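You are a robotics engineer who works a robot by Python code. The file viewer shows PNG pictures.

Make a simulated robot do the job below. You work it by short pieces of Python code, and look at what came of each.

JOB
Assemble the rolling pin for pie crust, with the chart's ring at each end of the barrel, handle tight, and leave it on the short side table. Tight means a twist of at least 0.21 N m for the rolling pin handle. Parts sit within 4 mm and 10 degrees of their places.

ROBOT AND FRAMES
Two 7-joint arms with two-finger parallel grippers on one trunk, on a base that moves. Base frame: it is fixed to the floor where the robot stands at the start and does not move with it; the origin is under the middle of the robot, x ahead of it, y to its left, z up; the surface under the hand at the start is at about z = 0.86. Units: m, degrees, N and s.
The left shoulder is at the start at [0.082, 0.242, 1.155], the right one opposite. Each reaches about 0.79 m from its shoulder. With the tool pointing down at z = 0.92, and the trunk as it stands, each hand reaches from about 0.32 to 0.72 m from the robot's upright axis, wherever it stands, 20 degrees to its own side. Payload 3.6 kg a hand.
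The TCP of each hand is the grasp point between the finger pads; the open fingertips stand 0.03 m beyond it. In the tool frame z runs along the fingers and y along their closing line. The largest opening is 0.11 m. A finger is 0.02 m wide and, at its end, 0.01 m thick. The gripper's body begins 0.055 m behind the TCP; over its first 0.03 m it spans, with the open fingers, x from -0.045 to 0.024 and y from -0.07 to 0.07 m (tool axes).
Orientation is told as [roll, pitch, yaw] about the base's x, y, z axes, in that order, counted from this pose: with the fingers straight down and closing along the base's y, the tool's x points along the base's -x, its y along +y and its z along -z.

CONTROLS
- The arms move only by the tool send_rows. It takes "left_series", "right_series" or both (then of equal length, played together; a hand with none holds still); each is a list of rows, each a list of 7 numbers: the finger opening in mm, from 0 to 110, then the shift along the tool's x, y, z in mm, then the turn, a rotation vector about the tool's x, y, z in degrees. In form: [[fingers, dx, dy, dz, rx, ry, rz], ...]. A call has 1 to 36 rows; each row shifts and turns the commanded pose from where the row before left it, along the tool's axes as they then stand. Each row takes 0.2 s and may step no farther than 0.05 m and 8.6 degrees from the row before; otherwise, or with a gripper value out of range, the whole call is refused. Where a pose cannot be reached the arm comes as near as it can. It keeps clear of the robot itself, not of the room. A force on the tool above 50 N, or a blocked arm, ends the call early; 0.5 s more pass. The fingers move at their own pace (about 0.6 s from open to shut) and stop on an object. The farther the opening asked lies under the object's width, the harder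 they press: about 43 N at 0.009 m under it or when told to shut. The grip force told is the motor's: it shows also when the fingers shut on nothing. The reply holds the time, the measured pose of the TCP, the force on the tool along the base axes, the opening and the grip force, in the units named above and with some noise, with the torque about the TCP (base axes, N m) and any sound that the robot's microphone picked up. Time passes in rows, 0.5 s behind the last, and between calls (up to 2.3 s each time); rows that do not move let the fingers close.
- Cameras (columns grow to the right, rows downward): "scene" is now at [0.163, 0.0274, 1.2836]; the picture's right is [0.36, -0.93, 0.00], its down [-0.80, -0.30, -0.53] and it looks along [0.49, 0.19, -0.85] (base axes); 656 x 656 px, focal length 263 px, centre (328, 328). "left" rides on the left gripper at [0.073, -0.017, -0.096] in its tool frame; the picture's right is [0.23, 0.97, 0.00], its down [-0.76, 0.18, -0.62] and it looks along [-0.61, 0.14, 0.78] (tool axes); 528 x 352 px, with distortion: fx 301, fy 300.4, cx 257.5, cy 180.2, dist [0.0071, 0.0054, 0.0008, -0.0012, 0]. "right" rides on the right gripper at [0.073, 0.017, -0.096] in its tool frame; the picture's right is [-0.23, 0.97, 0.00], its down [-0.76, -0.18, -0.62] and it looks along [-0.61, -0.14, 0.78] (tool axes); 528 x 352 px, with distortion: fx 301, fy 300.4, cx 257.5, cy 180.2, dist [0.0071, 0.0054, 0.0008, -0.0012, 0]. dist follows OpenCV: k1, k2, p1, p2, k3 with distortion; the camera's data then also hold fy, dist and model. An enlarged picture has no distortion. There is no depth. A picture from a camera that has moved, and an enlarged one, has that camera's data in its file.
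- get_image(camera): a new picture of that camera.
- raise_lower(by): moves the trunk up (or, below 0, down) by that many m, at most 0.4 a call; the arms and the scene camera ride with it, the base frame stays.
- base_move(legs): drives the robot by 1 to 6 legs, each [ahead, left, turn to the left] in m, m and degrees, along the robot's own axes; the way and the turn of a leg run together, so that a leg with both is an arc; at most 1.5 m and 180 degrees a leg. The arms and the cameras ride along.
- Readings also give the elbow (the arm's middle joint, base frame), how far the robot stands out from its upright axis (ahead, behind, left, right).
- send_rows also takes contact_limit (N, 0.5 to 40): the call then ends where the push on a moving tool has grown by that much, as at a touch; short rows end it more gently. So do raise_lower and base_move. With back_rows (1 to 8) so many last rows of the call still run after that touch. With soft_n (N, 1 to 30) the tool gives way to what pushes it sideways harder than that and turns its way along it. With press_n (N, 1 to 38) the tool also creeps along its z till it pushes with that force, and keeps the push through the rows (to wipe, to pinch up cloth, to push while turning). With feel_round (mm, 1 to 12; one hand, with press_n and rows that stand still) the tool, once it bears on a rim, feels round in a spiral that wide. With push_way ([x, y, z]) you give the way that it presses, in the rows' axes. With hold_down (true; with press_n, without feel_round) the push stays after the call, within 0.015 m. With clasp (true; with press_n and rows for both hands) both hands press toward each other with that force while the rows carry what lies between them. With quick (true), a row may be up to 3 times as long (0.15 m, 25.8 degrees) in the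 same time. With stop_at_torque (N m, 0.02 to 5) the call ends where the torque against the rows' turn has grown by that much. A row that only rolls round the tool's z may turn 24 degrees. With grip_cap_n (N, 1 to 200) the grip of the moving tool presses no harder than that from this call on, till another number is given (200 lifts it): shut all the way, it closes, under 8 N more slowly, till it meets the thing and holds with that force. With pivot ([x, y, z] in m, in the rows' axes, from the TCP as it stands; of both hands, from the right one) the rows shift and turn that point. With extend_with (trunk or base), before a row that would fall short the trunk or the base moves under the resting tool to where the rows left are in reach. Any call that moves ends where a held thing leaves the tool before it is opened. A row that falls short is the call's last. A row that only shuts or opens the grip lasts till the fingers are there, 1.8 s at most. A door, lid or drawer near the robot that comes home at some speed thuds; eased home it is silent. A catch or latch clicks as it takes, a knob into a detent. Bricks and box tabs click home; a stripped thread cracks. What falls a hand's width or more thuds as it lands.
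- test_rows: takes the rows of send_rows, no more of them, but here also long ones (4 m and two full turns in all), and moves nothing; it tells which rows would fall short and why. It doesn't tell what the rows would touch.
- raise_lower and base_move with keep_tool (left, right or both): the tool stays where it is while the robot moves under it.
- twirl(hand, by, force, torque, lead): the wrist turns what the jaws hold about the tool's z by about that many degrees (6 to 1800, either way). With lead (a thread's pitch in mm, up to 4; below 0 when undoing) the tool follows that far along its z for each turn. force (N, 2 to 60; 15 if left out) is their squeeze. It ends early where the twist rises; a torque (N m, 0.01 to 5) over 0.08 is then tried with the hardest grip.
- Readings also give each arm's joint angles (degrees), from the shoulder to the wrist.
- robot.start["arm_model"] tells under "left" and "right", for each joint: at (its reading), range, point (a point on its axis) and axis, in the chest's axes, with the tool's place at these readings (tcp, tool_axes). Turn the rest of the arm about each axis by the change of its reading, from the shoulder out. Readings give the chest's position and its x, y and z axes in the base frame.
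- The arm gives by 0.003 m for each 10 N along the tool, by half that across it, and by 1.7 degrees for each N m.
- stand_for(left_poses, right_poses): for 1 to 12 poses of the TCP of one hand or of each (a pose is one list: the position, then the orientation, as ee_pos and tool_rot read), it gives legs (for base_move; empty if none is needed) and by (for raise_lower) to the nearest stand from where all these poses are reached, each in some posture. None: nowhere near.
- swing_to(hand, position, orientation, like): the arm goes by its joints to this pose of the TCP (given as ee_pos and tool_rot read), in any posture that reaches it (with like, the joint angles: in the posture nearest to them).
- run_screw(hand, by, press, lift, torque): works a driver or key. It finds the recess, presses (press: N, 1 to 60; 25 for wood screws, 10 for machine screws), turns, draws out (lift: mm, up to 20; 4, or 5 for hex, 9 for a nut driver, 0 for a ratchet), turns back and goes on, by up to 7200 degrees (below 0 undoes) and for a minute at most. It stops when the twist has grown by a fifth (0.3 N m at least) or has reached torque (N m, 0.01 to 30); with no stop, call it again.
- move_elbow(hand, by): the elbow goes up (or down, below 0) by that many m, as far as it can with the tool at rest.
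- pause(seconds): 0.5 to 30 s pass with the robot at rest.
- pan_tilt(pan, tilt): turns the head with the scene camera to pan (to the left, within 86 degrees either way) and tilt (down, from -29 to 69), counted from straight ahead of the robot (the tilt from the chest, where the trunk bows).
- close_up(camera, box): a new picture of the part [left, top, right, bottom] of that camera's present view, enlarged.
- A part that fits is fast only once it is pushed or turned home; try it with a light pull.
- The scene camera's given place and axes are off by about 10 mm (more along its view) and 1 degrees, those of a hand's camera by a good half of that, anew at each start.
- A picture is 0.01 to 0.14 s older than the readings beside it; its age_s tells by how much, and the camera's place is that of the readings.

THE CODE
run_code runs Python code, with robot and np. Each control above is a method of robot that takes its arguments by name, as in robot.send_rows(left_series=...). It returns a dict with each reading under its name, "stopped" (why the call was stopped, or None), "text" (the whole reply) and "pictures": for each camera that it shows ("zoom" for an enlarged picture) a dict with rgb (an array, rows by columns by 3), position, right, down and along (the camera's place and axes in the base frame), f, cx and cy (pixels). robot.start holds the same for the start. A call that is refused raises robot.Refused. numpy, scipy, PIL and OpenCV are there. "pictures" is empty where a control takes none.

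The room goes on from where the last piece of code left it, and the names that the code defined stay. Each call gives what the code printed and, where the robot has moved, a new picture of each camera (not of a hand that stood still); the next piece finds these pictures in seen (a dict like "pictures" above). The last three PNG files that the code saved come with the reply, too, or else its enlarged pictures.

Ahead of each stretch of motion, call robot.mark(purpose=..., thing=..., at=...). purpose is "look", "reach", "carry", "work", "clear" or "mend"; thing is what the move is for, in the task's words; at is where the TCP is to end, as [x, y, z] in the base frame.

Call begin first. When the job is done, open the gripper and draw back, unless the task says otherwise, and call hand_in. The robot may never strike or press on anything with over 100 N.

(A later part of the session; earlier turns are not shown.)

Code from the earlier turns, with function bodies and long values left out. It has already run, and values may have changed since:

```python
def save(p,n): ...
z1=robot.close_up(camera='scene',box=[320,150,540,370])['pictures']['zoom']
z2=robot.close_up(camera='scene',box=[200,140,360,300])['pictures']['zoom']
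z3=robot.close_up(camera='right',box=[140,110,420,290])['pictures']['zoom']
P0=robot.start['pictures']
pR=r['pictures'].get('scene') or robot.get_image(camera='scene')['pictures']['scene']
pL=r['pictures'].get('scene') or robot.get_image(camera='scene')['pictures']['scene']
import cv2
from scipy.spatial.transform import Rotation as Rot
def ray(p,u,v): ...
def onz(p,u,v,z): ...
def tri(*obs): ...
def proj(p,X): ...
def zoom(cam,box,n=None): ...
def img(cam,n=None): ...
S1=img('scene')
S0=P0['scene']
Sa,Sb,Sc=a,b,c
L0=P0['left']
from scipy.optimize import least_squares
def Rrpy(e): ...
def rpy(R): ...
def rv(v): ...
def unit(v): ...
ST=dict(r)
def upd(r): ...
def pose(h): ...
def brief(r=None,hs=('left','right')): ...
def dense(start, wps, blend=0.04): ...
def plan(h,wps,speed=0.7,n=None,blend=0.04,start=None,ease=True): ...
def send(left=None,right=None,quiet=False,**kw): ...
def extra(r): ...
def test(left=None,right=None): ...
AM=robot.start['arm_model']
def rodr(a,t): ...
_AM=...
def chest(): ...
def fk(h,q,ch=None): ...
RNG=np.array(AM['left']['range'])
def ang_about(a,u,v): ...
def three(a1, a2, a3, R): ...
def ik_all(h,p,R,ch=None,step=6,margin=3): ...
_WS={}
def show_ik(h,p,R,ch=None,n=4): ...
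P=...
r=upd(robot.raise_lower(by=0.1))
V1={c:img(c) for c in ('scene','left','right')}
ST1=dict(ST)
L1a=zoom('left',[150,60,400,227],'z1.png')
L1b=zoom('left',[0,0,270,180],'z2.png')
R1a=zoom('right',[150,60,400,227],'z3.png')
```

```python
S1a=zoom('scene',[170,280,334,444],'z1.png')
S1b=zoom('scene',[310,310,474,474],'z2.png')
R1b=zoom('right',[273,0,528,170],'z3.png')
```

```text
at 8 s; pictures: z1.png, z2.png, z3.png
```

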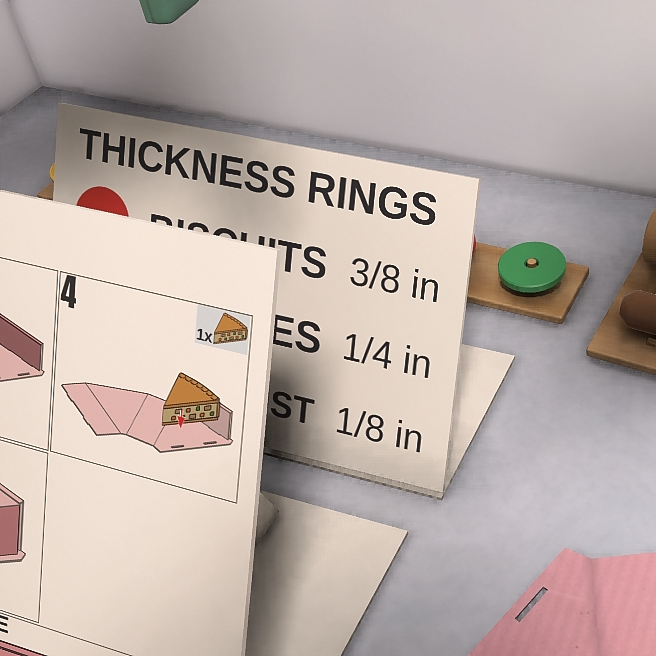

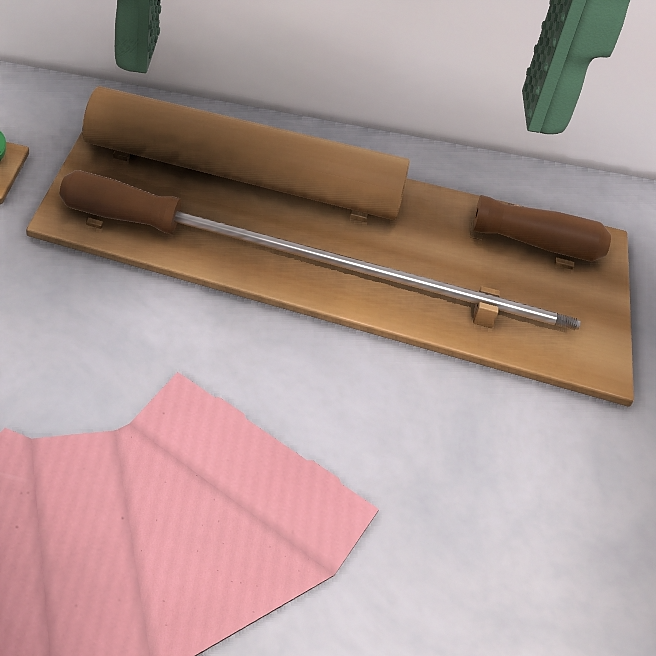

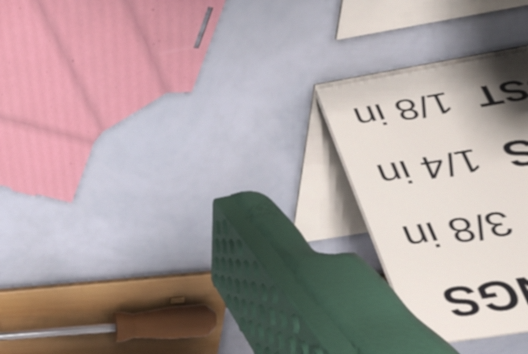

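```python
R0p=P0['right']
OBS=[]  # (point, camera, picture, u, v, sigma px)
def add(nm,*obs,s=1.2):
    for c,p,u,v in obs: OBS.append((nm,c,p,u,v,s))
s_,l_,r_='scene','left','right'
add('pinkA',(s_,z1,166,393),(s_,S1b,178,373),(r_,R0p,317,124),(r_,R1a,333,78),(l_,L1b,147,90),(r_,R1b,73,202),(l_,L0,41,65))
add('pinkB',(s_,z1,327,512),(s_,S1b,378,511),(r_,R0p,219,99),(r_,R1a,159,34),(s_,pR,88,540))
add('pinkC',(s_,z1,282,556),(s_,S1b,335,575))
add('chartTR',(s_,z2,419,112),(s_,Sa,227,68),(s_,S1a,478,178),(l_,L1a,24,205),(l_,L1b,313,308),(l_,L0,139,210),(s_,pL,586,367))
add('chartTL',(s_,S1a,61,103),(l_,L1a,462,296),(s_,S1,159,278))
add('cfootF',(s_,z2,461,408),(s_,Sa,302,401),(s_,S1a,514,355))
add('cfootN',(s_,z2,366,558),(s_,Sa,167,631),(s_,S1a,443,498),(r_,R1b,315,86))
add('sfootF',(s_,z2,324,590),(s_,S1a,407,531),(r_,R1b,337,39),(r_,R0p,474,34))
add('sliceTR',(s_,S1a,277,249),(l_,L1b,314,77),(s_,z2,112,86),s=2.5)
add('bNR',(s_,z1,574,444),(s_,S1b,632,399),(s_,Sb,578,577),(r_,R1a,32,190),(r_,z3,19,143))
add('bNL',(s_,z1,42,267),(s_,S1b,27,231),(s_,Sc,36,391),(l_,L1b,302,223))
add('bFR',(s_,z1,600,306),(s_,S1b,626,231),(r_,R1a,73,313),(s_,Sb,551,301),s=2)
add('tip',(s_,z1,542,377),(s_,S1b,580,324),(s_,Sb,481,448),(r_,z3,63,184),(r_,R1a,76,230))
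add('root',(s_,z1,181,262),(s_,S1b,177,216),(s_,Sc,291,367),(r_,z3,377,161),(r_,R1a,378,207),s=2)
add('peg1',(s_,z2,489,293),(s_,Sa,333,247),(s_,S1a,532,261))
add('hend',(s_,z1,587,311),(s_,S1b,610,243),(s_,Sb,526,315),(r_,z3,67,245),(r_,R1a,77,296),s=3)
CAL={c:np.zeros(6) for c in (s_,l_,r_)}
def cal(c,p,x=None):
    x=CAL[c] if x is None else x
    M=np.array([p['right'],p['down'],p['along']]).T; q=dict(p)
    q['position']=np.array(p['position'])+M@x[:3]; M2=M@Rot.from_rotvec(x[3:]).as_matrix()
    q['right'],q['down'],q['along']=M2.T; return q
PTS={}
EXTRA=[lambda P,C:[(P[a][2]-P['pinkA'][2]-d)/0.001 for a,d in (('pinkB',0),('pinkC',0),('cfootF',0.001),('cfootN',0),('sfootF',0.001))]+[(P['pinkA'][2]-0.861)/0.004,(P['bNR'][2]-P['bNL'][2])/0.0005,(P['bNR'][2]-P['bFR'][2])/0.0005,(P['tip'][2]-P['root'][2])/0.001]]
def bundle(verbose=True):
    names=list(dict.fromkeys(o[0] for o in OBS))
    for n in names:
        if n not in PTS: PTS[n]=tri(*[(cal(o[1],o[2]),o[3],o[4]) for o in OBS if o[0]==n])[0]
    cs=list(CAL); sig={s_:[.008,.008,.012]+[.015]*3,l_:[.004,.004,.006]+[.008]*3,r_:[.004,.004,.006]+[.008]*3}
    def un(x): return {n:x[18+3*i:21+3*i] for i,n in enumerate(names)},{c:x[6*i:6*i+6] for i,c in enumerate(cs)}
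    def f(x):
        P,C=un(x);cache={};out=[]
        for n,c,p,u,v,s in OBS:
            if id(p) not in cache: cache[id(p)]=cal(c,p,C[c])
            out+=list((proj(cache[id(p)],P[n])-[u,v])/s)
        for c in cs: out+=list(C[c]/sig[c])
        for e in EXTRA: out+=list(e(P,C))
        return np.array(out)
    so=least_squares(f,np.concatenate([CAL[c] for c in cs]+[PTS[n] for n in names]),loss='soft_l1',x_scale=0.01,max_nfev=25)
    P,C=un(so.x);PTS.update(P);CAL.update(C); sd=np.sqrt(np.diag(np.linalg.pinv(so.jac.T@so.jac)));Ps,Cs=un(sd)
    print('rms',np.sqrt(np.mean(so.fun**2)))
    for c in cs: print(c,np.round(C[c][:3]*1000,1),np.round(np.degrees(C[c][3:]),2),'+-',np.round(Cs[c][:3]*1000,1),np.round(np.degrees(Cs[c][3:]),2))
    if verbose:
        for n in names:
            if verbose is True or n in verbose: print(n,P[n],np.round(Ps[n]*1000,1))
    for i,o in enumerate(OBS):
        e=so.fun[2*i:2*i+2]
        if np.linalg.norm(e)>2.5: print('  big',i,o[0],o[1],o[3:5],np.round(e*o[5],1))
bundle()
sc=cal(s_,V1['scene'])
print('table',[onz(sc,u,v,.86) for u,v in [(0,437),(480,650),(533,640),(477,355),(181,302)]])
la=cal(l_,L1a)
print('ring far edges',[onz(la,u,v,.893) for u,v in [(70,219),(157,244),(240,261),(320,281),(397,293),(466,313)]])
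lg=zoom('scene',[220,480,460,656],'z1.png'); lg2=zoom('scene',[0,420,236,656],'z2.png')
```

```text
rms 0.7915344365088132
scene [ 6.  -2.9 -3.9] [-0.22  0.07  0.6 ] +- [3.2 1.8 1.1] [0.15 0.15 0.08]
left [1.5 1.4 3.7] [-0.04  0.1   0.18] +- [3.2 3.  2.9] [0.31 0.28 0.2 ]
right [2.8 3.2 2.9] [ 0.69  0.5  -0.63] +- [3.5 3.7 2.3] [0.41 0.31 0.22]
pinkA [0.5562 0.0597 0.8584] [3.3 3.2 3. ]
pinkB [ 0.4931 -0.0651  0.8586] [2.9 3.1 3.2]
pinkC [ 0.4504 -0.0437  0.8584] [2.8 3.1 3.2]
chartTR [0.6059 0.2348 1.0394] [3.4 3.2 2.6]
chartTL [0.6135 0.5284 1.0417] [5.8 6.3 5.4]
cfootF [0.6322 0.2363 0.8593] [4.1 3.7 3.2]
cfootN [0.5071 0.2405 0.8582] [3.3 3.6 3.2]
sfootF [0.4786 0.2512 0.8594] [3.1 3.7 3.2]
sliceTR [0.4358 0.2504 1.1259] [2.8 3.2 2.4]
bNR [ 0.5966 -0.2099  0.8686] [3.4 3.4 3.3]
bNL [0.641  0.1843 0.8685] [3.9 3.4 3.3]
bFR [ 0.7438 -0.2276  0.8687] [4.5 3.5 3.3]
tip [ 0.6365 -0.1808  0.8828] [4.8 3.5 4.4]
root [0.6703 0.082  0.8794] [6.5 3.3 5.8]
peg1 [0.7052 0.2463 0.8849] [8.3 4.7 6.8]
hend [ 0.6838 -0.1952  0.9093] [13.9  6.8 11.7]
  big 11 pinkB scene (88, 540) [1.5 5. ]
  big 19 chartTR left (139, 210) [-0.5  3.5]
table [array([0.2678, 0.8254, 0.86  ]), array([ 0.2086, -0.1717,  0.86  ]), array([ 0.2361, -0.2433,  0.86  ]), array([ 0.8161, -0.2685,  0.86  ]), array([0.8556, 0.8071, 0.86  ])]
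ring far edges [array([0.7216, 0.2445, 0.893 ]), array([0.7322, 0.3256, 0.893 ]), array([0.7347, 0.4058, 0.893 ]), array([0.7417, 0.4881, 0.893 ]), array([0.7396, 0.5678, 0.893 ]), array([0.7496, 0.6474, 0.893 ])]
at 8 s; pictures: z1.png, z2.png
```

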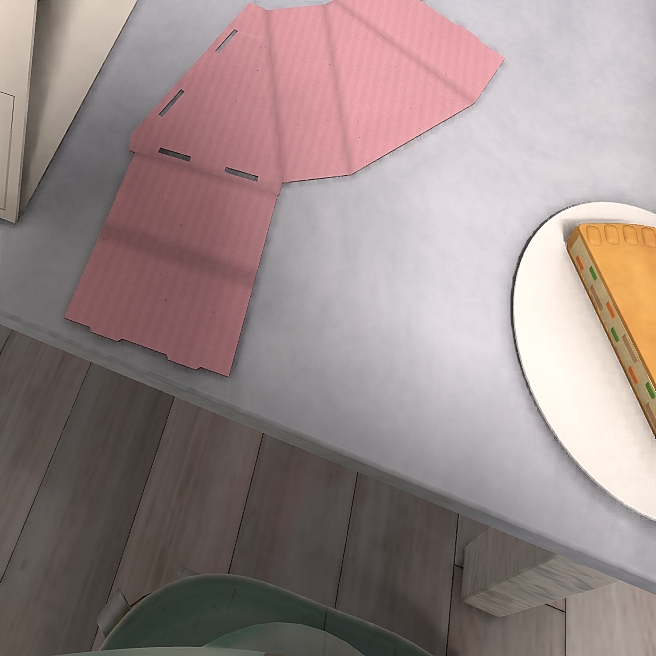

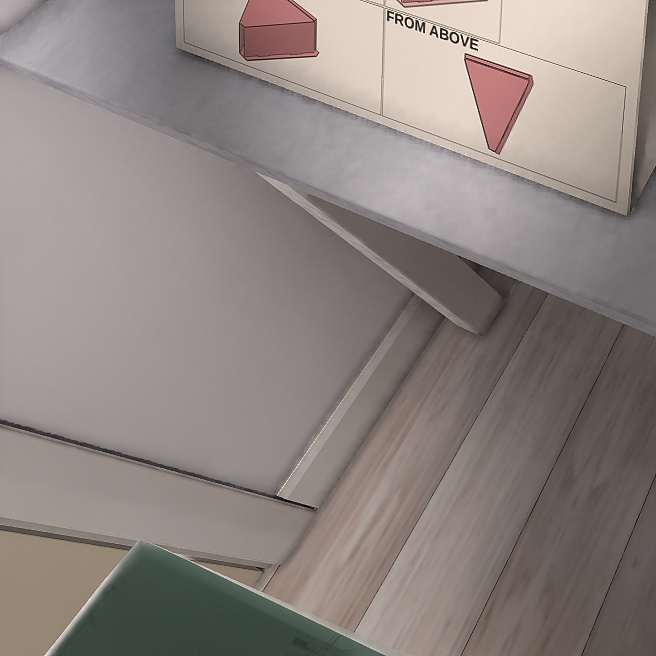

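```python
a=cal(s_,lg);b=cal(s_,lg2)
print('right leg',[onz(a,*x,0) for x in [(463,600),(464,551),(503,617)]])
print('left leg',[onz(b,*x,0) for x in [(480,336),(503,300)]],'left wall',[onz(b,*x,0) for x in [(316,509),(440,322)]])
print('near edge',[onz(a,*x,.858) for x in [(0,322),(300,437),(656,585)]],[onz(b,*x,.858) for x in [(0,60),(656,330)]])
for zb in (.15,.25,.35): print('base',[np.round(onz(a,*x,zb),3) for x in [(102,648),(140,602),(195,574),(260,583),(340,608),(440,654)]])
print('slice',onz(b,630,212,.86),onz(b,177,48,.86),onz(sc,61,304,1.126))
print('right edge',[onz(cal(s_,z1),*x,.858) for x in [(646,270),(646,450),(646,650)]],[onz(cal(s_,Sb),*x,.858) for x in [(608,229),(655,400)]])
for zc in (.882,.886):
  print('handle',onz(cal(s_,S1b),610,243,zc),onz(cal(s_,S1b),478,214,zc),onz(cal(r_,R1a),77,296,zc),onz(cal(r_,R1a),165,290,zc))
def chest_at(x,y,hd,dz=0.1):
    t=np.interp(dz,[-0.1,0,0.1,0.215,0.5],[14.8,10.06,5.34,0,0]);cx=np.interp(dz,[-0.1,0,0.1,0.215,0.5],[0.09,0.0607,0.0308,-0.003,-0.003])
    Z=rv([0,0,hd]);return np.array([x,y,0])+Z@[cx,0,1.158+dz],Z@rv([0,t,0])
for st in [(0.11,0.38,30),(0.11,0.40,20),(0.12,0.33,35)]:
    print(st)
    for yaw in (90,-90,180,0):
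        show_ik('right',[0.715,0.567,0.91],Rrpy([0,0,yaw]),chest_at(*st),n=3)
```

```text
right leg [array([ 0.2548, -0.1645,  0.    ]), array([ 0.2981, -0.1627,  0.    ]), array([ 0.2532, -0.2145,  0.    ])]
left leg [array([0.2907, 0.7597, 0.    ]), array([0.3391, 0.7561, 0.    ])] left wall [array([0.0761, 0.8448, 0.    ]), array([0.29  , 0.8331, 0.    ])]
near edge [array([0.2343, 0.2395, 0.858 ]), array([0.2297, 0.0418, 0.858 ]), array([ 0.221 , -0.1487,  0.858 ])] [array([0.2603, 0.8151, 0.858 ]), array([0.2351, 0.209 , 0.858 ])]
base [array([0.108, 0.241, 0.15 ]), array([0.15 , 0.214, 0.15 ]), array([0.185, 0.16 , 0.15 ]), array([0.198, 0.084, 0.15 ]), array([ 0.203, -0.01 ,  0.15 ]), array([ 0.198, -0.123,  0.15 ])]
base [array([0.111, 0.223, 0.25 ]), array([0.15 , 0.198, 0.25 ]), array([0.183, 0.149, 0.25 ]), array([0.194, 0.079, 0.25 ]), array([ 0.198, -0.007,  0.25 ]), array([ 0.194, -0.112,  0.25 ])]
base [array([0.115, 0.206, 0.35 ]), array([0.15 , 0.183, 0.35 ]), array([0.18 , 0.138, 0.35 ]), array([0.19 , 0.074, 0.35 ]), array([ 0.194, -0.005,  0.35 ]), array([ 0.19 , -0.101,  0.35 ])]
slice [0.2886 0.259  0.86  ] [0.3033 0.6832 0.86  ] [0.454  0.6707 1.126 ]
right edge [array([ 0.8143, -0.2688,  0.858 ]), array([ 0.6191, -0.2615,  0.858 ]), array([ 0.4607, -0.2556,  0.858 ])] [array([ 0.8148, -0.2679,  0.858 ]), array([ 0.7059, -0.2628,  0.858 ])]
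handle [ 0.7146 -0.2083  0.882 ] [ 0.7212 -0.1226  0.882 ] [ 0.7119 -0.2093  0.882 ] [ 0.7228 -0.124   0.882 ]
handle [ 0.7104 -0.2066  0.886 ] [ 0.7169 -0.1216  0.886 ] [ 0.7087 -0.2073  0.886 ] [ 0.7195 -0.1228  0.886 ]
(0.11, 0.38, 30)
right [0.715 0.567 0.91 ] [ 0.  0. 90.] 66
     [ 67.  -9.  -6.  27. 146. 108.  96.] [0.496 0.381 1.135]
     [  75.    2.  -70.   27. -145.   97.  114.] [0.525 0.357 1.159]
     [ 90. -18. 143.  27.  19.  75. 100.] [0.494 0.413 1.207]
     [  67.   -9.   -6.   27.   35. -108.  -15.] [0.496 0.381 1.135]
     [  71.  -20.   48.   27.  -20. -100.  -30.] [0.477 0.41  1.151]
     [  90.  -18.  143.   27. -119.  -75.  -38.] [0.494 0.413 1.207]
right [0.715 0.567 0.91 ] [  0.   0. -90.] 52
     [ 67.  -9.  -6.  27. 146. 108. -84.] [0.496 0.381 1.135]
     [  75.    2.  -70.   27. -145.   97.  -66.] [0.525 0.357 1.159]
     [ 90. -18. 143.  27.  19.  75. -80.] [0.494 0.413 1.207]
     [  67.   -9.   -6.   27.   35. -108.  165.] [0.496 0.381 1.135]
     [  69.  -18.   36.   27.   -7. -103.  153.] [0.48  0.404 1.145]
     [  90.  -18.  143.   27. -119.  -75.  142.] [0.494 0.413 1.207]
right [0.715 0.567 0.91 ] [  0.   0. 180.] 66
     [ 67.  -9.  -6.  27. 146. 108.   6.] [0.496 0.381 1.135]
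     [  75.    2.  -70.   27. -145.   97.   24.] [0.525 0.357 1.159]
     [ 90. -18. 143.  27.  19.  75.  10.] [0.494 0.413 1.207]
     [  67.   -9.   -6.   27.   35. -108. -105.] [0.496 0.381 1.135]
     [  71.  -20.   48.   27.  -20. -100. -120.] [0.477 0.41  1.151]
     [  90.  -18.  143.   27. -119.  -75. -128.] [0.494 0.413 1.207]
right [0.715 0.567 0.91 ] [0. 0. 0.] 51
     [  73.    1.  -58.   27. -158.  100. -159.] [0.521 0.359 1.152]
     [  82.    3.  -99.   27. -113.   88. -151.] [0.531 0.358 1.18 ]
     [  90.   -2. -141.   27.  -66.   76. -151.] [0.527 0.373 1.205]
     [  67.   -9.   -6.   27.   35. -108.   75.] [0.496 0.381 1.135]
     [  71.  -20.   48.   27.  -20. -100.   60.] [0.477 0.41  1.151]
     [  90.  -18.  143.   27. -119.  -75.   52.] [0.494 0.413 1.207]
(0.11, 0.4, 20)
right [0.715 0.567 0.91 ] [ 0.  0. 90.] 0
right [0.715 0.567 0.91 ] [  0.   0. -90.] 0
right [0.715 0.567 0.91 ] [  0.   0. 180.] 0
right [0.715 0.567 0.91 ] [0. 0. 0.] 0
(0.12, 0.33, 35)
right [0.715 0.567 0.91 ] [ 0.  0. 90.] 88
     [ 71.  -9.  -3.  18. 147. 102. 103.] [0.512 0.369 1.157]
     [ 78. -18.  76.  18.  76.  92.  98.] [0.502 0.384 1.172]
     [ 87. -15. 138.  18.  20.  80. 105.] [0.51  0.383 1.189]
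     [  71.   -9.   -3.   18.   30. -102.  -14.] [0.512 0.369 1.157]
     [ 78.  -1. -73.  18.  97. -94.  -8.] [0.527 0.358 1.169]
     [  87.  -15.  138.   18. -114.  -80.  -29.] [0.51  0.383 1.189]
right [0.715 0.567 0.91 ] [  0.   0. -90.] 74
     [ 71.  -9.  -3.  18. 147. 102. -77.] [0.512 0.369 1.157]
     [ 78. -18.  76.  18.  76.  92. -83.] [0.502 0.385 1.172]
     [ 87. -15. 138.  18.  20.  80. -75.] [0.51  0.383 1.189]
     [  71.   -9.   -3.   18.   30. -102.  166.] [0.512 0.369 1.157]
     [ 78. -18.  76.  18. -50. -92. 152.] [0.502 0.385 1.172]
     [  87.  -15.  138.   18. -114.  -80.  151.] [0.51  0.383 1.189]
right [0.715 0.567 0.91 ] [  0.   0. 180.] 88
     [ 71.  -9.  -3.  18. 147. 102.  13.] [0.512 0.369 1.157]
     [ 78. -18.  76.  18.  76.  92.   8.] [0.502 0.384 1.172]
     [ 87. -15. 138.  18.  20.  80.  15.] [0.51  0.383 1.189]
     [  71.   -9.   -3.   18.   30. -102. -104.] [0.512 0.369 1.157]
     [ 78.  -1. -73.  18.  97. -94. -98.] [0.527 0.358 1.169]
     [  87.  -15.  138.   18. -114.  -80. -119.] [0.51  0.383 1.189]
right [0.715 0.567 0.91 ] [0. 0. 0.] 70
     [  71.   -9.   -3.   18.  147.  102. -167.] [0.512 0.369 1.157]
     [  81.   -0.  -97.   18. -114.   89. -152.] [0.529 0.359 1.177]
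     [  87.  -15.  138.   18.   20.   80. -165.] [0.51  0.383 1.189]
     [  71.   -9.   -3.   18.   30. -102.   76.] [0.512 0.369 1.157]
     [ 78.  -1. -73.  18.  97. -94.  82.] [0.527 0.358 1.169]
     [  87.  -15.  138.   18. -114.  -80.   61.] [0.51  0.383 1.189]
at 8 s; pictures: none, as the robot has not moved
```

```python
def overlay(p,st,name,scale=1.5):
    c=cal(s_,p); im=cv2.resize(np.ascontiguousarray(p['rgb']).astype(np.uint8),None,fx=scale,fy=scale)
    for h in ('left','right'):
        t,R,pts,axs=fk(h,st[h+'_joint angles'],(np.array(st['chest position']),np.array(st['chest axes']).T))
        sg=1 if h=='right' else -1
        for X,rad in [(pts[3],.05),(pts[5],.06),(pts[5]-sg*axs[5]*0.05,.07),((pts[3]+pts[5])/2,.05),((pts[3]+pts[1])/2,.05),(t+R@[0.085,sg*0.02,-0.11],.035),(t+R@[0,0.055,0.03],.002),(t+R@[0,-0.055,0.03],.002)]:
            d=X-c['position']
            if d@c['along']<0.1: continue
            e1=unit(np.cross(d,[0,0,1]));e2=unit(np.cross(d,e1))
            pl=np.array([proj(c,X+rad*(np.cos(t_)*e1+np.sin(t_)*e2)) for t_ in np.linspace(0,6.283,40)])*scale
            cv2.polylines(im,[pl.astype(np.int32)],True,(255,0,0),1)
    save(im,name)
overlay(pL,robot.start,'z1.png');overlay(V1['scene'],ST1,'z2.png')
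for P in ([0.72,0.57,1.1],[0.8,0.57,1.15],[0.8,0.4,1.15],[0.76,0.3,1.15],[0.8,0.1,1.15],[0.74,0.1,1.2],[0.74,-0.1,1.2],[0.76,0.57,1.25]):
    print(P,robot.stand_for(right_poses=[P+[0,0,-90]])['text'].replace('\n',' '))
```

```text
[0.72, 0.57, 1.1] legs: [[0.15, 0.375, 0.0], [0.0, 0.0, 60.0]] by: 0.0
[0.8, 0.57, 1.15] legs: [[0.15, 0.45, 0.0], [0.0, 0.0, 60.0]] by: 0.0
[0.8, 0.4, 1.15] legs: [[0.15, 0.375, 0.0], [0.0, 0.0, 60.0]] by: 0.0
[0.76, 0.3, 1.15] legs: [[0.15, 0.3, 0.0], [0.0, 0.0, 30.0]] by: 0.0
[0.8, 0.1, 1.15] legs: [[0.15, 0.225, 0.0], [0.0, 0.0, 30.0]] by: 0.0
[0.74, 0.1, 1.2] legs: [[0.15, 0.15, 0.0], [0.0, 0.0, 30.0]] by: 0.0
[0.74, -0.1, 1.2] legs: [[0.15, 0.15, 0.0], [0.0, 0.0, 30.0]] by: 0.0
[0.76, 0.57, 1.25] legs: [[0.15, 0.45, 0.0], [0.0, 0.0, 60.0]] by: 0.0
at 8 s; pictures: scene, z1.png, z2.png
```

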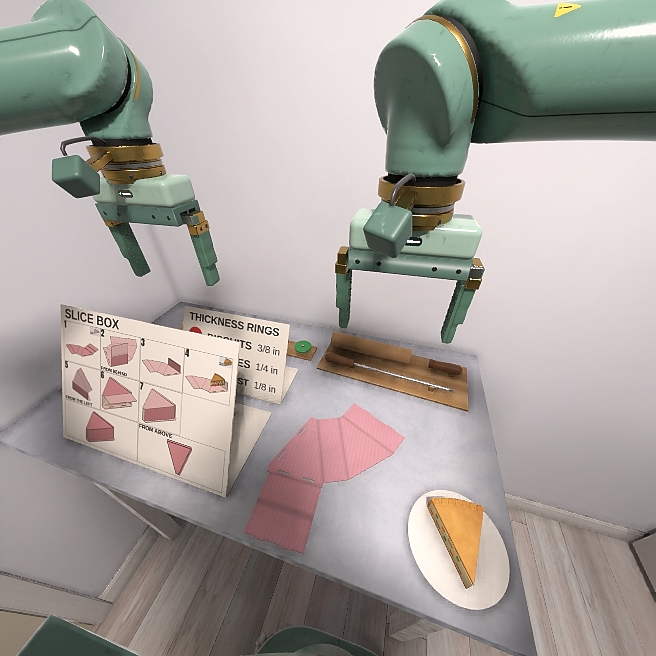

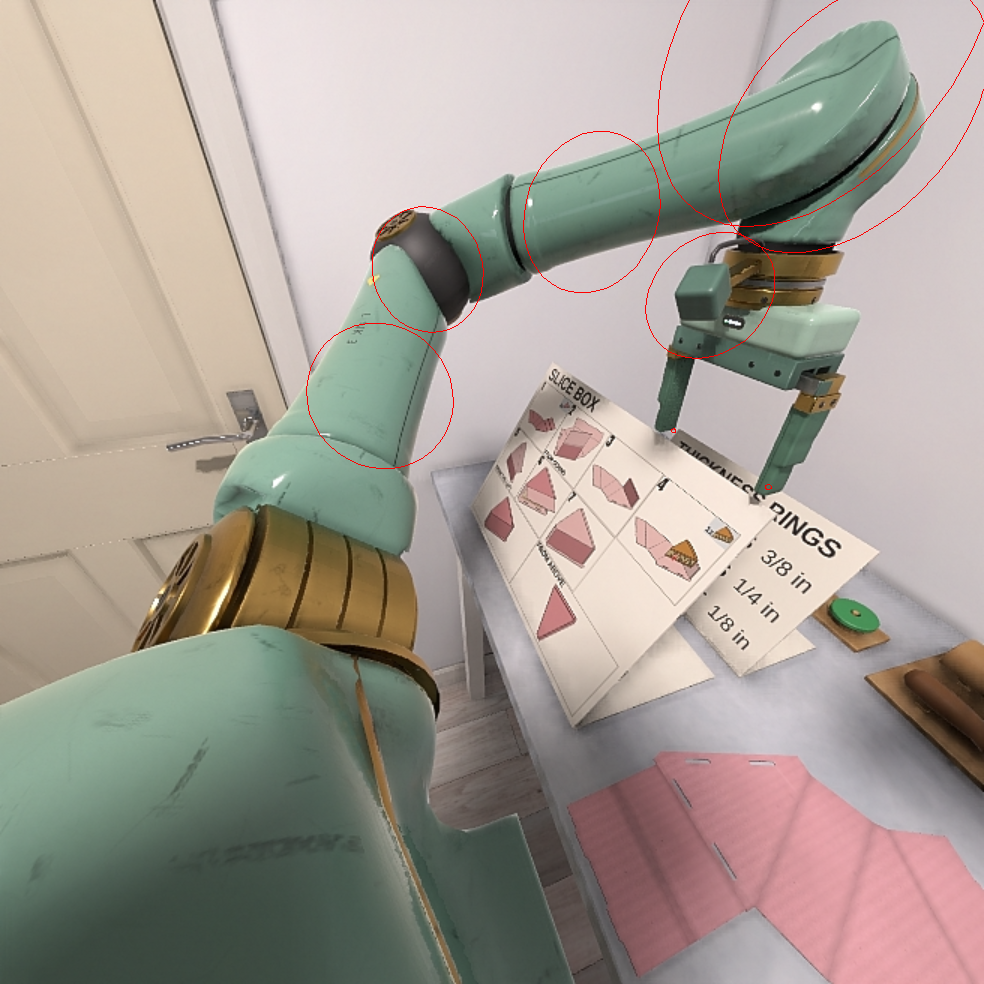

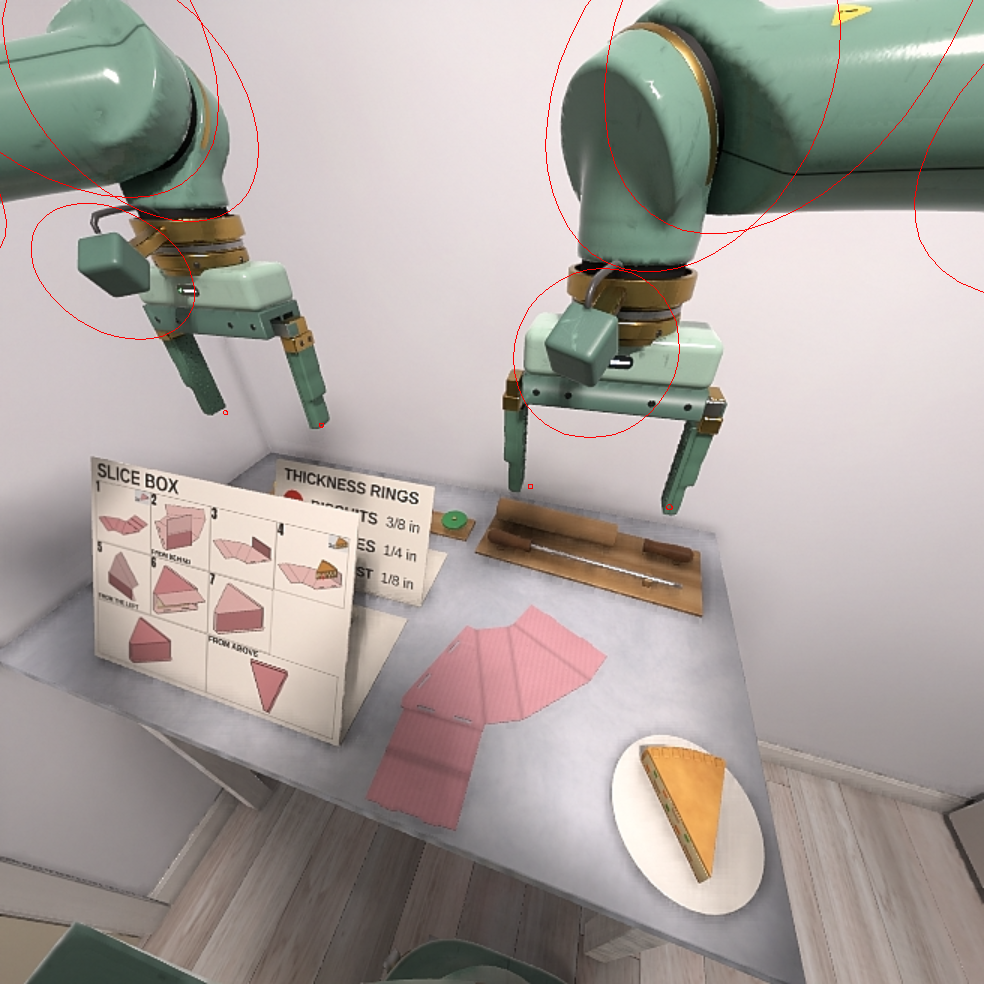

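```python
Lf1=zoom('left',[60,65,180,145]);Lf2=zoom('left',[335,120,455,200]);Rf1=zoom('right',[70,130,190,210]);Rf2=zoom('right',[345,80,465,160])
save(np.vstack([np.hstack([Lf1['rgb'],Lf2['rgb']]),np.hstack([Rf1['rgb'],Rf2['rgb']])]),'z1.png')
print(Lf1['rgb'].shape)
Sf1=zoom('scene',[115,195,225,305],'z2.png');Sf2=zoom('scene',[325,215,485,375],'z3.png')
def inchest(p,st):
    c=cal(s_,p);t=np.array(st['chest position']);C=np.array(st['chest axes']).T;q=dict(c)
    q['position']=C.T@(c['position']-t)
    for k in('right','down','along'):q[k]=C.T@c[k]
    return q
print(tri((inchest(pL,robot.start),345,544),(inchest(S0,robot.start),115,413),(inchest(lg2,ST1),140,541)))
print('door handle',[ (lambda o,d:o+d*(0.80-o[1])/d[1])(*ray(cal(s_,pL),u,v)) for u,v in [(112,297),(160,292)]])
```

```text
(354, 528, 3)
(array([0.0947, 0.1365, 0.0084]), [0.0043, 0.0009, 0.0034])
door handle [array([-0.1653,  0.8   ,  1.0236]), array([-0.0635,  0.8   ,  1.0179])]
at 8 s; pictures: z1.png, z2.png, z3.png
```

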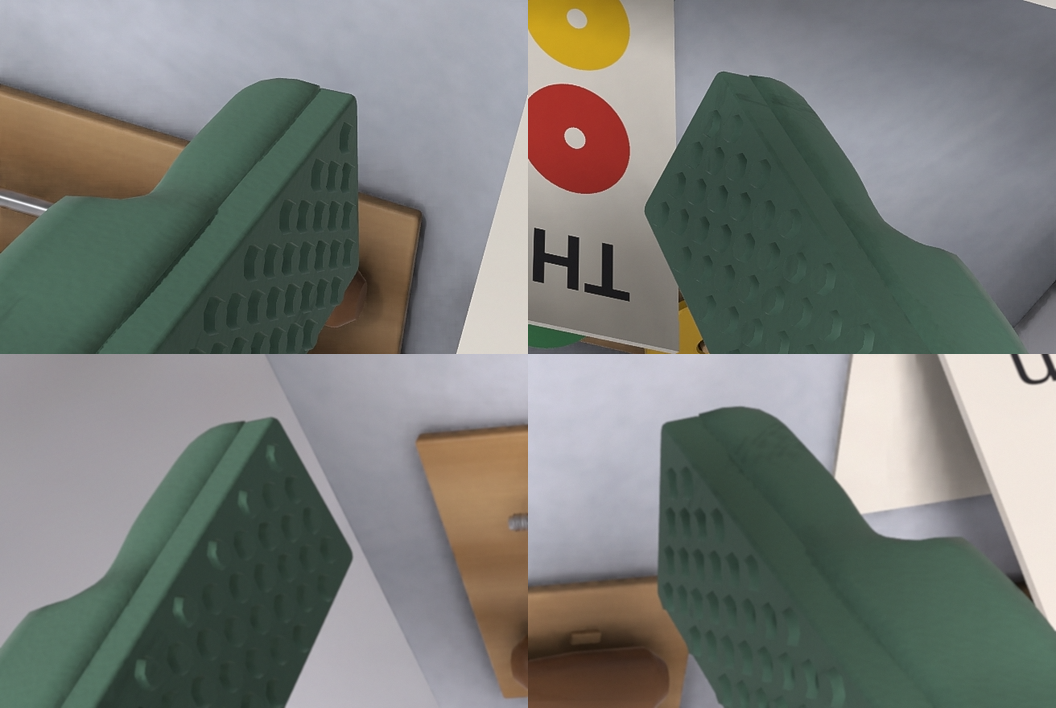

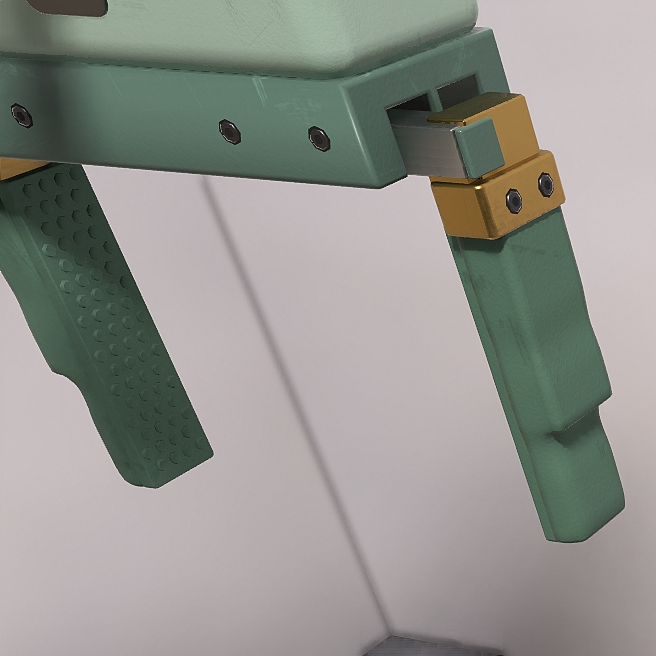

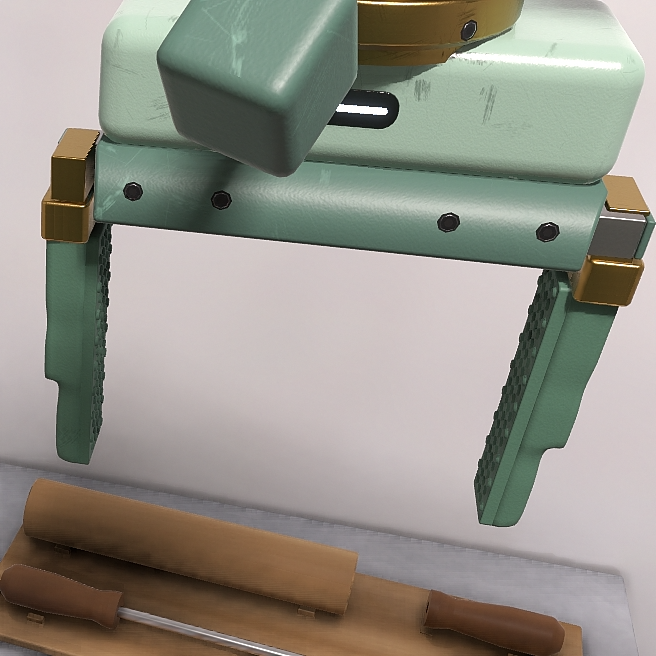

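```python
def intool(p,h,st=None):
    st=st or ST; t=np.array(st[h+'_ee_pos']);C=Rrpy(st[h+'_tool_rot']);q={k:v for k,v in p.items()}
    q['position']=C.T@(np.array(p['position'])-t)
    for k in('right','down','along'):q[k]=C.T@np.array(p[k])
    return q
g=robot.get_image(camera='left'); print(g['text'][:400])
tl=lambda p:intool(p,'left',ST1);tr=lambda p:intool(p,'right',ST1)
a1,a2,a3,a4,a5,a6,a7,a8=tl(Lf1),tl(Lf2),tr(Rf1),tr(Rf2),tl(Sf1),tr(Sf2),tl(V1['left']),tr(V1['right'])
print(a1['position'],a2['position'],a7['position'],a3['position'],a4['position'],a8['position'])
add('Tpm',(l_,a1,356,95),(r_,a3,276,63),(s_,a5,546,541),(s_,a6,478,524),s=2.5)
add('Tmm',(l_,a1,359,273),(r_,a3,354,202),(s_,a6,474,482),s=2.5)
add('Tpp',(l_,a2,191,71),(r_,a4,134,69),(s_,a5,156,488),(s_,a6,89,464),s=2.5)
add('Tmp',(l_,a2,116,210),(r_,a4,130,246),(s_,a5,214,455),(s_,a6,102,427),s=2.5)
add('Sm2',(l_,a7,31,238),(s_,a5,319,139),(s_,a6,547,232),s=1.5)
add('Sm1',(l_,a7,161,254),(r_,a8,84,319),(s_,a5,230,132),(s_,a6,449,223),s=1.5)
add('Sp1',(l_,a7,420,289),(r_,a8,358,286),(s_,a5,22,115),(s_,a6,221,200),s=1.5)
add('Sp2',(l_,a7,512,301),(r_,a8,494,271),(s_,a6,133,191),s=1.5)
def ex2(P,C):
    m=np.array([1,-1,1]);n=np.array([-1,1,1]);o=[]
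    for a,b in (('Tpm','Tpp'),('Tmm','Tmp'),('Sm2','Sp2'),('Sm1','Sp1')): o+=list((P[a]*m-P[b])/0.0001)
    o+=list((P['Tpp']*n-P['Tmp'])/0.0001); o+=list((P['Tpp']-[0.01,0.0553,0.03])/0.0004)
    return o
EXTRA.append(ex2)
bundle()
```

```text
taken
[ 0.0731 -0.017  -0.0971] [ 0.0731 -0.017  -0.0971] [ 0.0731 -0.017  -0.0971] [ 0.0726  0.0165 -0.0965] [ 0.0726  0.0165 -0.0965] [ 0.0726  0.0165 -0.0965]
rms 1.2626498888323947
scene [10.8 -3.6 -3.3] [-0.29 -0.14  0.61] +- [0.9 1.2 0.8] [0.12 0.12 0.05]
left [-2.5  3.7  2.4] [0.1  0.2  0.27] +- [0.4 0.9 1.1] [0.18 0.15 0.13]
right [ 2.5 -0.1  4.6] [ 0.4   0.42 -0.64] +- [0.4 0.9 1.1] [0.15 0.12 0.11]
pinkA [0.556  0.0578 0.8589] [1.8 0.9 2.4]
pinkB [ 0.4931 -0.0666  0.8592] [1.7 0.9 2.6]
pinkC [ 0.4508 -0.0457  0.8589] [1.6 0.9 2.6]
chartTR [0.6067 0.232  1.0394] [1.6 0.9 1.7]
chartTL [0.6151 0.5272 1.0416] [3.9 4.  4. ]
cfootF [0.6327 0.2342 0.8593] [2.6 1.5 2.7]
cfootN [0.5075 0.2381 0.8583] [1.8 1.3 2.6]
sfootF [0.479  0.2488 0.8595] [1.6 1.4 2.6]
sliceTR [0.4372 0.248  1.1257] [1.  1.3 1.7]
bNR [ 0.5968 -0.2109  0.8688] [2.2 1.5 2.6]
bNL [0.6415 0.1821 0.8686] [2.4 1.1 2.6]
bFR [ 0.7436 -0.2283  0.8688] [3.2 1.9 2.6]
tip [ 0.6366 -0.1823  0.8828] [3.5 1.8 3.7]
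root [0.6699 0.0804 0.88  ] [5.2 1.4 5. ]
peg1 [0.7057 0.2443 0.8846] [7.8 3.5 6.7]
hend [ 0.6838 -0.1959  0.9093] [14.   6.5 11.9]
Tpm [ 0.0098 -0.0552  0.0286] [0.2 0.3 1.4]
Tmm [-0.0097 -0.0552  0.0286] [0.2 0.3 1.4]
Tpp [0.0098 0.0552 0.0286] [0.2 0.3 1.4]
Tmp [-0.0097  0.0552  0.0286] [0.2 0.3 1.4]
Sm2 [ 0.0242 -0.0445 -0.0654] [0.7 0.5 1.3]
Sm1 [ 0.0247 -0.0244 -0.0657] [0.8 0.4 1.3]
Sp1 [ 0.0247  0.0244 -0.0657] [0.8 0.4 1.3]
Sp2 [ 0.0242  0.0445 -0.0654] [0.7 0.5 1.3]
  big 9 pinkB right (219, 99) [-0.6  3.7]
  big 11 pinkB scene (88, 540) [0.7 3.3]
  big 40 bNR scene (578, 577) [-3.5  0.3]
  big 42 bNR right (19, 143) [-1.5  4. ]
  big 54 tip right (63, 184) [1.  3.1]
  big 71 Tpm scene (546, 541) [7.3 0.1]
  big 73 Tmm left (359, 273) [-5.9 -3.6]
  big 78 Tpp scene (156, 488) [11.9  2.7]
  big 80 Tmp left (116, 210) [-8.3  2.1]
  big 82 Tmp scene (214, 455) [12.7  1.4]
  big 88 Sm1 right (84, 319) [-5.3 -0.3]
  big 90 Sm1 scene (449, 223) [ 3.6 -2.2]
  big 93 Sp1 scene (22, 115) [4.9 3.7]
  big 94 Sp1 scene (221, 200) [ 7.9 -1.5]
  big 97 Sp2 scene (133, 191) [ 9.3 -0.6]
at 8 s; pictures: none, as the robot has not moved
```

```python
def Rzx(z,x):
    z=unit(z);x=unit(np.array(x,float)-z*(z@np.array(x,float)));return np.array([x,np.cross(z,x),z]).T
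c2=chest_at(0.135,0.11,0)
show_ik('left',[0.672,0.10,0.902],Rrpy([0,0,83]),c2)
show_ik('left',[0.53,0.12,0.98],Rzx([1,-1.5,0],[0,0,1]),c2)
for P,zd in [([0.47,0.15,1.24],[0.8,-0.3,-0.5]),([0.5,0.16,1.25],[0.9,-0.25,-0.3])]:
    show_ik('left',P,Rzx(zd,[-.3,-1,0]),n=5)
```

```text
left [0.672 0.1   0.902] [ 0.  0. 83.] 43
     [  53.  -20.  -21.   48.  141.  122. -110.] [0.417 0.237 1.08 ]
     [  72.   -4.  -79.   48. -147.  100.  -77.] [0.471 0.303 1.138]
     [  86.   -5. -111.   48. -107.   81.  -67.] [0.488 0.298 1.194]
     [  97.  -13. -143.   48.  -65.   64.  -68.] [0.485 0.264 1.241]
     [  53.  -20.  -21.   48.   45. -122.  153.] [0.417 0.237 1.08 ]
     [  63.   -7.  -57.   48.   79. -112.  164.] [0.453 0.289 1.106]
     [  81.   -4. -100.   48.  111.  -88.  162.] [0.484 0.304 1.175]
     [  97.  -13. -143.   48.  150.  -64.  147.] [0.485 0.264 1.241]
code16:6: UserWarning: Gimbal lock detected. Setting third angle to zero since it is not possible to uniquely determine all angles.
  show_ik('left',[0.53,0.12,0.98],Rzx([1,-1.5,0],[0,0,1]),c2)
left [0.53 0.12 0.98] [-124.   90.    0.] 52
     [  -6.    5.  -18.  115. -117.   46.  -82.] [0.152 0.37  0.945]
     [   3.   23.  -34.  115. -107.   22.  -66.] [0.197 0.456 0.961]
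     [ 36.  42. -78. 115.  96.  20. 114.] [0.319 0.54  1.044]
     [  86.   27. -141.  115.   92.   74.  119.] [0.465 0.476 1.188]
     [ -6.   5. -18. 115.  87. -46. 122.] [0.152 0.37  0.945]
     [  3.  23. -34. 115.  84. -22. 125.] [0.197 0.456 0.961]
     [ 36.  42. -78. 115. -74. -20. -56.] [0.319 0.54  1.044]
     [  86.   27. -141.  115.  -47.  -74.  -20.] [0.465 0.476 1.188]
left [0.47 0.15 1.24] [-60.   2.  70.] 29
     [  50.    7.  -11.  136.  136.  157. -142.] [0.292 0.273 1.055]
     [  93.   54.  -68.  136. -155.   90.  -52.] [0.256 0.479 1.257]
     [ -50.  125.   70.  136. -146.   67.  -28.] [0.224 0.481 1.363]
     [ 146.   50. -128.  136. -145.   56.  -16.] [0.206 0.464 1.413]
     [ -19.  142.   34.  136. -149.   42.    6.] [0.18  0.42  1.478]
     [ -41.  127.   61.  136.   68.  -62. -169.] [0.215 0.474 1.388]
     [ -34.  130.   52.  136.   65.  -56. -166.] [0.206 0.464 1.413]
     [ -28.  134.   45.  136.   62.  -51. -162.] [0.198 0.452 1.436]
     [ -23.  138.   39.  136.   58.  -46. -157.] [0.189 0.437 1.458]
     [ -19.  142.   34.  136.   53.  -42. -152.] [0.18  0.42  1.478]
left [0.5  0.16 1.25] [-72.  -0.  74.] 32
     [  43.   -3.   -6.  136.  144.  126. -135.] [0.265 0.221 1.025]
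     [  42.   -8.   -3.  136.  141.  128. -142.] [0.262 0.193 1.026]
     [  42.  -14.   -1.  136.  137.  128. -148.] [0.258 0.166 1.03 ]
     [  42.  -19.    2.  136.  134.  129. -154.] [0.253 0.139 1.036]
     [  47.   18.  -17.  136.  160.  117. -107.] [0.273 0.329 1.05 ]
     [  43.   -3.   -6.  136.   54. -126.  134.] [0.265 0.221 1.025]
     [  42.  -19.    2.  136.   46. -129.  118.] [0.253 0.139 1.036]
     [  57.   37.  -33.  136.   60. -104.  166.] [0.271 0.418 1.116]
     [ -40.  131.   52.  136.   45.  -64. -151.] [0.222 0.463 1.397]
     [ -25.  142.   33.  136.   35.  -56. -133.] [0.203 0.419 1.465]
at 8 s; pictures: none, as the robot has not moved
```

```python
import warnings; warnings.filterwarnings('ignore')
for P in ([0.8,0.3,1.3],[0.8,0.3,1.35],[0.8,0.3,1.4],[0.78,0.4,1.35],[0.78,0.4,1.45],[0.72,0.4,1.35]):
    print(P,robot.stand_for(left_poses=[P+[0,0,90]])['text'].replace('\n',' '))
for P in ([0.72,0.0,1.35],[0.75,0.0,1.35],[0.75,0.0,1.45]):
    print(P,robot.stand_for(right_poses=[P+[0,0,-90]])['text'].replace('\n',' '))
cA=chest_at(0.12,0.14,15,0.17);cB=chest_at(0.12,0.14,-35,0.17)
show_ik('right',[0.672,0.10,0.902],Rrpy([0,0,83]),cA,3)
show_ik('left',[0.715,0.565,0.903],Rrpy([0,0,88]),cB,4)
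show_ik('left',[0.74,0.09,0.905],Rrpy([0,0,83]),cB,3)
for st in [(0.0,-0.5,-40,0.0),(0.15,-0.55,-20,0.1),(0.25,-0.6,-20,0.17),(0.3,-0.6,10,0.1)]:
    print(st);show_ik('left',[0.712,-0.205,0.884],Rzx([0.115,0.993,0],[0,0,1]),chest_at(*st),5)
```

```text
[0.8, 0.3, 1.3] legs: [[0.075, 0.15, 0.0], [0.0, 0.0, -60.0]] by: 0.2
[0.8, 0.3, 1.35] legs: [[0.075, 0.15, 0.0], [0.0, 0.0, -60.0]] by: 0.2
[0.8, 0.3, 1.4] legs: [[0.075, 0.15, 0.0], [0.0, 0.0, -60.0]] by: 0.3
[0.78, 0.4, 1.35] legs: [[0.15, 0.375, 0.0], [0.0, 0.0, -60.0]] by: 0.0
[0.78, 0.4, 1.45] legs: [[0.075, 0.225, 0.0], [0.0, 0.0, -60.0]] by: 0.3
[0.72, 0.4, 1.35] legs: [[0.15, 0.15, 0.0], [0.0, 0.0, -30.0]] by: 0.0
[0.72, 0.0, 1.35] legs: [[0.15, 0.15, 0.0], [0.0, 0.0, 30.0]] by: 0.0
[0.75, 0.0, 1.35] legs: [[0.075, 0.075, 0.0], [0.0, 0.0, 60.0]] by: 0.1
[0.75, 0.0, 1.45] legs: [[0.075, 0.075, 0.0], [0.0, 0.0, 60.0]] by: 0.3
right [0.672 0.1   0.902] [ 0.  0. 83.] 52
     [ 38.  -5.  -4.  60. 138. 118.  78.] [ 0.402 -0.003  1.093]
     [  58.   21.  -71.   60. -148.   93.  121.] [ 0.479 -0.103  1.165]
     [  88.   13. -140.   60.  -76.   53.  135.] [ 0.52  -0.055  1.284]
     [  38.   -5.   -4.   60.   37. -118.  -23.] [ 0.402 -0.003  1.093]
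     [  50.   17.  -53.   60.   78. -103.   -5.] [ 0.458 -0.091  1.135]
     [  88.   13. -140.   60.  132.  -53.  -17.] [ 0.52  -0.055  1.284]
left [0.715 0.565 0.903] [ 0.  0. 88.] 68
     [  19.   32.   58.   60.  142.  118. -160.] [0.461 0.426 1.092]
     [  -6.   54.   22.   60. -156.   98. -124.] [0.433 0.532 1.152]
     [ -10.   74.  -12.   60. -112.   72. -107.] [0.461 0.56  1.232]
     [  74.   82. -126.   60.  -71.   51. -106.] [0.505 0.539 1.291]
     [  19.   32.   58.   60.   42. -118.   99.] [0.461 0.426 1.092]
     [  43.   26.   89.   60.   -7. -106.   70.] [0.521 0.353 1.127]
     [-12.  68.   0.  60. 101. -80. 115.] [0.45  0.558 1.208]
     [  74.   82. -126.   60.  136.  -51.  101.] [0.505 0.539 1.291]
left [0.74  0.09  0.905] [ 0.  0. 83.] 88
     [  42.    5.    6.   53.  142.  114. -108.] [0.482 0.22  1.107]
     [  64.  -18.   81.   53.   86.   88. -124.] [0.466 0.11  1.186]
     [  87.   -9.  142.   53.   42.   55. -110.] [0.519 0.121 1.279]
     [  42.    5.    6.   53.   38. -114.  147.] [0.482 0.22  1.107]
     [ 57.  31. -65.  53.  90. -91. 164.] [0.556 0.298 1.175]
     [  87.   -9.  142.   53. -109.  -55.   99.] [0.519 0.121 1.279]
(0.0, -0.5, -40, 0.0)
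left [ 0.712 -0.205  0.884] [97. 90.  0.] 73
     [ 36.  17.  34.  61.  56. 104.  55.] [ 0.402 -0.38   0.902]
     [ 30.  31.  10.  61.  70. 126.  46.] [ 0.413 -0.317  0.916]
     [58.  3. 78. 61. 18. 72. 81.] [ 0.423 -0.483  0.95 ]
     [ 75.   4. 109.  61. -21.  65. 104.] [ 0.459 -0.508  1.016]
     [ 92.  16. 143.  61. -73.  77. 122.] [ 0.503 -0.475  1.089]
     [  36.   17.   34.   61.  -59. -104.  -60.] [ 0.402 -0.38   0.902]
     [ 44.   9.  53.  61. -86. -88. -64.] [ 0.405 -0.432  0.913]
     [  30.   42.  -11.   61.   15. -145.  -23.] [ 0.432 -0.278  0.946]
     [  69.    2.   98.   61. -151.  -65.  -48.] [ 0.446 -0.505  0.993]
     [  91.   54. -140.   61.  105. -136.   16.] [ 0.519 -0.306  1.101]
(0.15, -0.55, -20, 0.1)
left [ 0.712 -0.205  0.884] [97. 90.  0.] 69
     [ 26.   6.   9.  56.  56. 113.  66.] [ 0.419 -0.353  0.976]
     [ 26.  17. -12.  56.  67. 130.  58.] [ 0.433 -0.308  0.985]
     [ 39. -14.  59.  56.  20.  81.  89.] [ 0.435 -0.451  1.008]
     [ 58. -17. 102.  56. -23.  72. 113.] [ 0.484 -0.483  1.066]
     [ 74.  -7. 143.  56. -72.  83. 129.] [ 0.538 -0.456  1.123]
     [  26.    6.    9.   56.  -51. -113.  -40.] [ 0.419 -0.353  0.976]
     [  26.   17.  -12.   56.  -19. -130.  -27.] [ 0.433 -0.308  0.985]
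     [  31.   26.  -35.   56.   18. -149.   -7.] [ 0.458 -0.273  1.007]
     [  53.  -18.   90.   56. -149.  -73.  -33.] [ 0.468 -0.48   1.048]
     [  73.   28. -139.   56.  108. -139.   29.] [ 0.563 -0.303  1.128]
(0.25, -0.6, -20, 0.17)
left [ 0.712 -0.205  0.884] [97. 90.  0.] 81
     [ 11.   2.  19.  58.  55. 103.  81.] [ 0.437 -0.388  1.024]
     [ 18. -10.  46.  58.  36.  84.  93.] [ 0.449 -0.448  1.034]
     [ 31. -16.  76.  58.  10.  71. 110.] [ 0.483 -0.493  1.061]
     [ 48. -15. 112.  58. -32.  67. 132.] [ 0.541 -0.508  1.104]
     [ 59.  -7. 141.  58. -68.  77. 143.] [ 0.588 -0.486  1.139]
     [  11.    2.   19.   58.  -61. -103.  -35.] [ 0.437 -0.388  1.024]
     [   9.   16.   -7.   58.  -23. -124.  -21.] [ 0.45  -0.328  1.032]
     [  15.   29.  -36.   58.   20. -146.    4.] [ 0.486 -0.284  1.058]
     [  35.   39.  -85.   58.   79. -161.   39.] [ 0.555 -0.271  1.109]
     [  59.   30. -142.   58.  106. -131.   37.] [ 0.617 -0.329  1.157]
(0.3, -0.6, 10, 0.1)
left [ 0.712 -0.205  0.884] [97. 90.  0.] 30
     [ 19.  -3. -17.  66.  56. 110.  64.] [ 0.413 -0.36   0.962]
     [ 18.  -9.  -7.  66.  50. 101.  69.] [ 0.412 -0.389  0.963]
     [ 18. -15.   3.  66.  44.  92.  74.] [ 0.414 -0.417  0.969]
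     [ 27.  11. -43.  66.  66. 136.  53.] [ 0.435 -0.293  0.977]
     [  74.   10. -139.   66.  155.  157.   89.] [ 0.579 -0.272  1.122]
     [  19.   -3.  -17.   66.  -53. -110.  -45.] [ 0.413 -0.36   0.962]
     [  18.   -9.   -7.   66.  -67. -101.  -49.] [ 0.412 -0.389  0.963]
     [ 18. -15.   3.  66. -81. -92. -51.] [ 0.414 -0.417  0.969]
     [  27.   11.  -43.   66.  -12. -136.  -25.] [ 0.435 -0.293  0.977]
     [  74.   10. -139.   66.  111. -157.   45.] [ 0.579 -0.272  1.122]
at 8 s; pictures: scene
```

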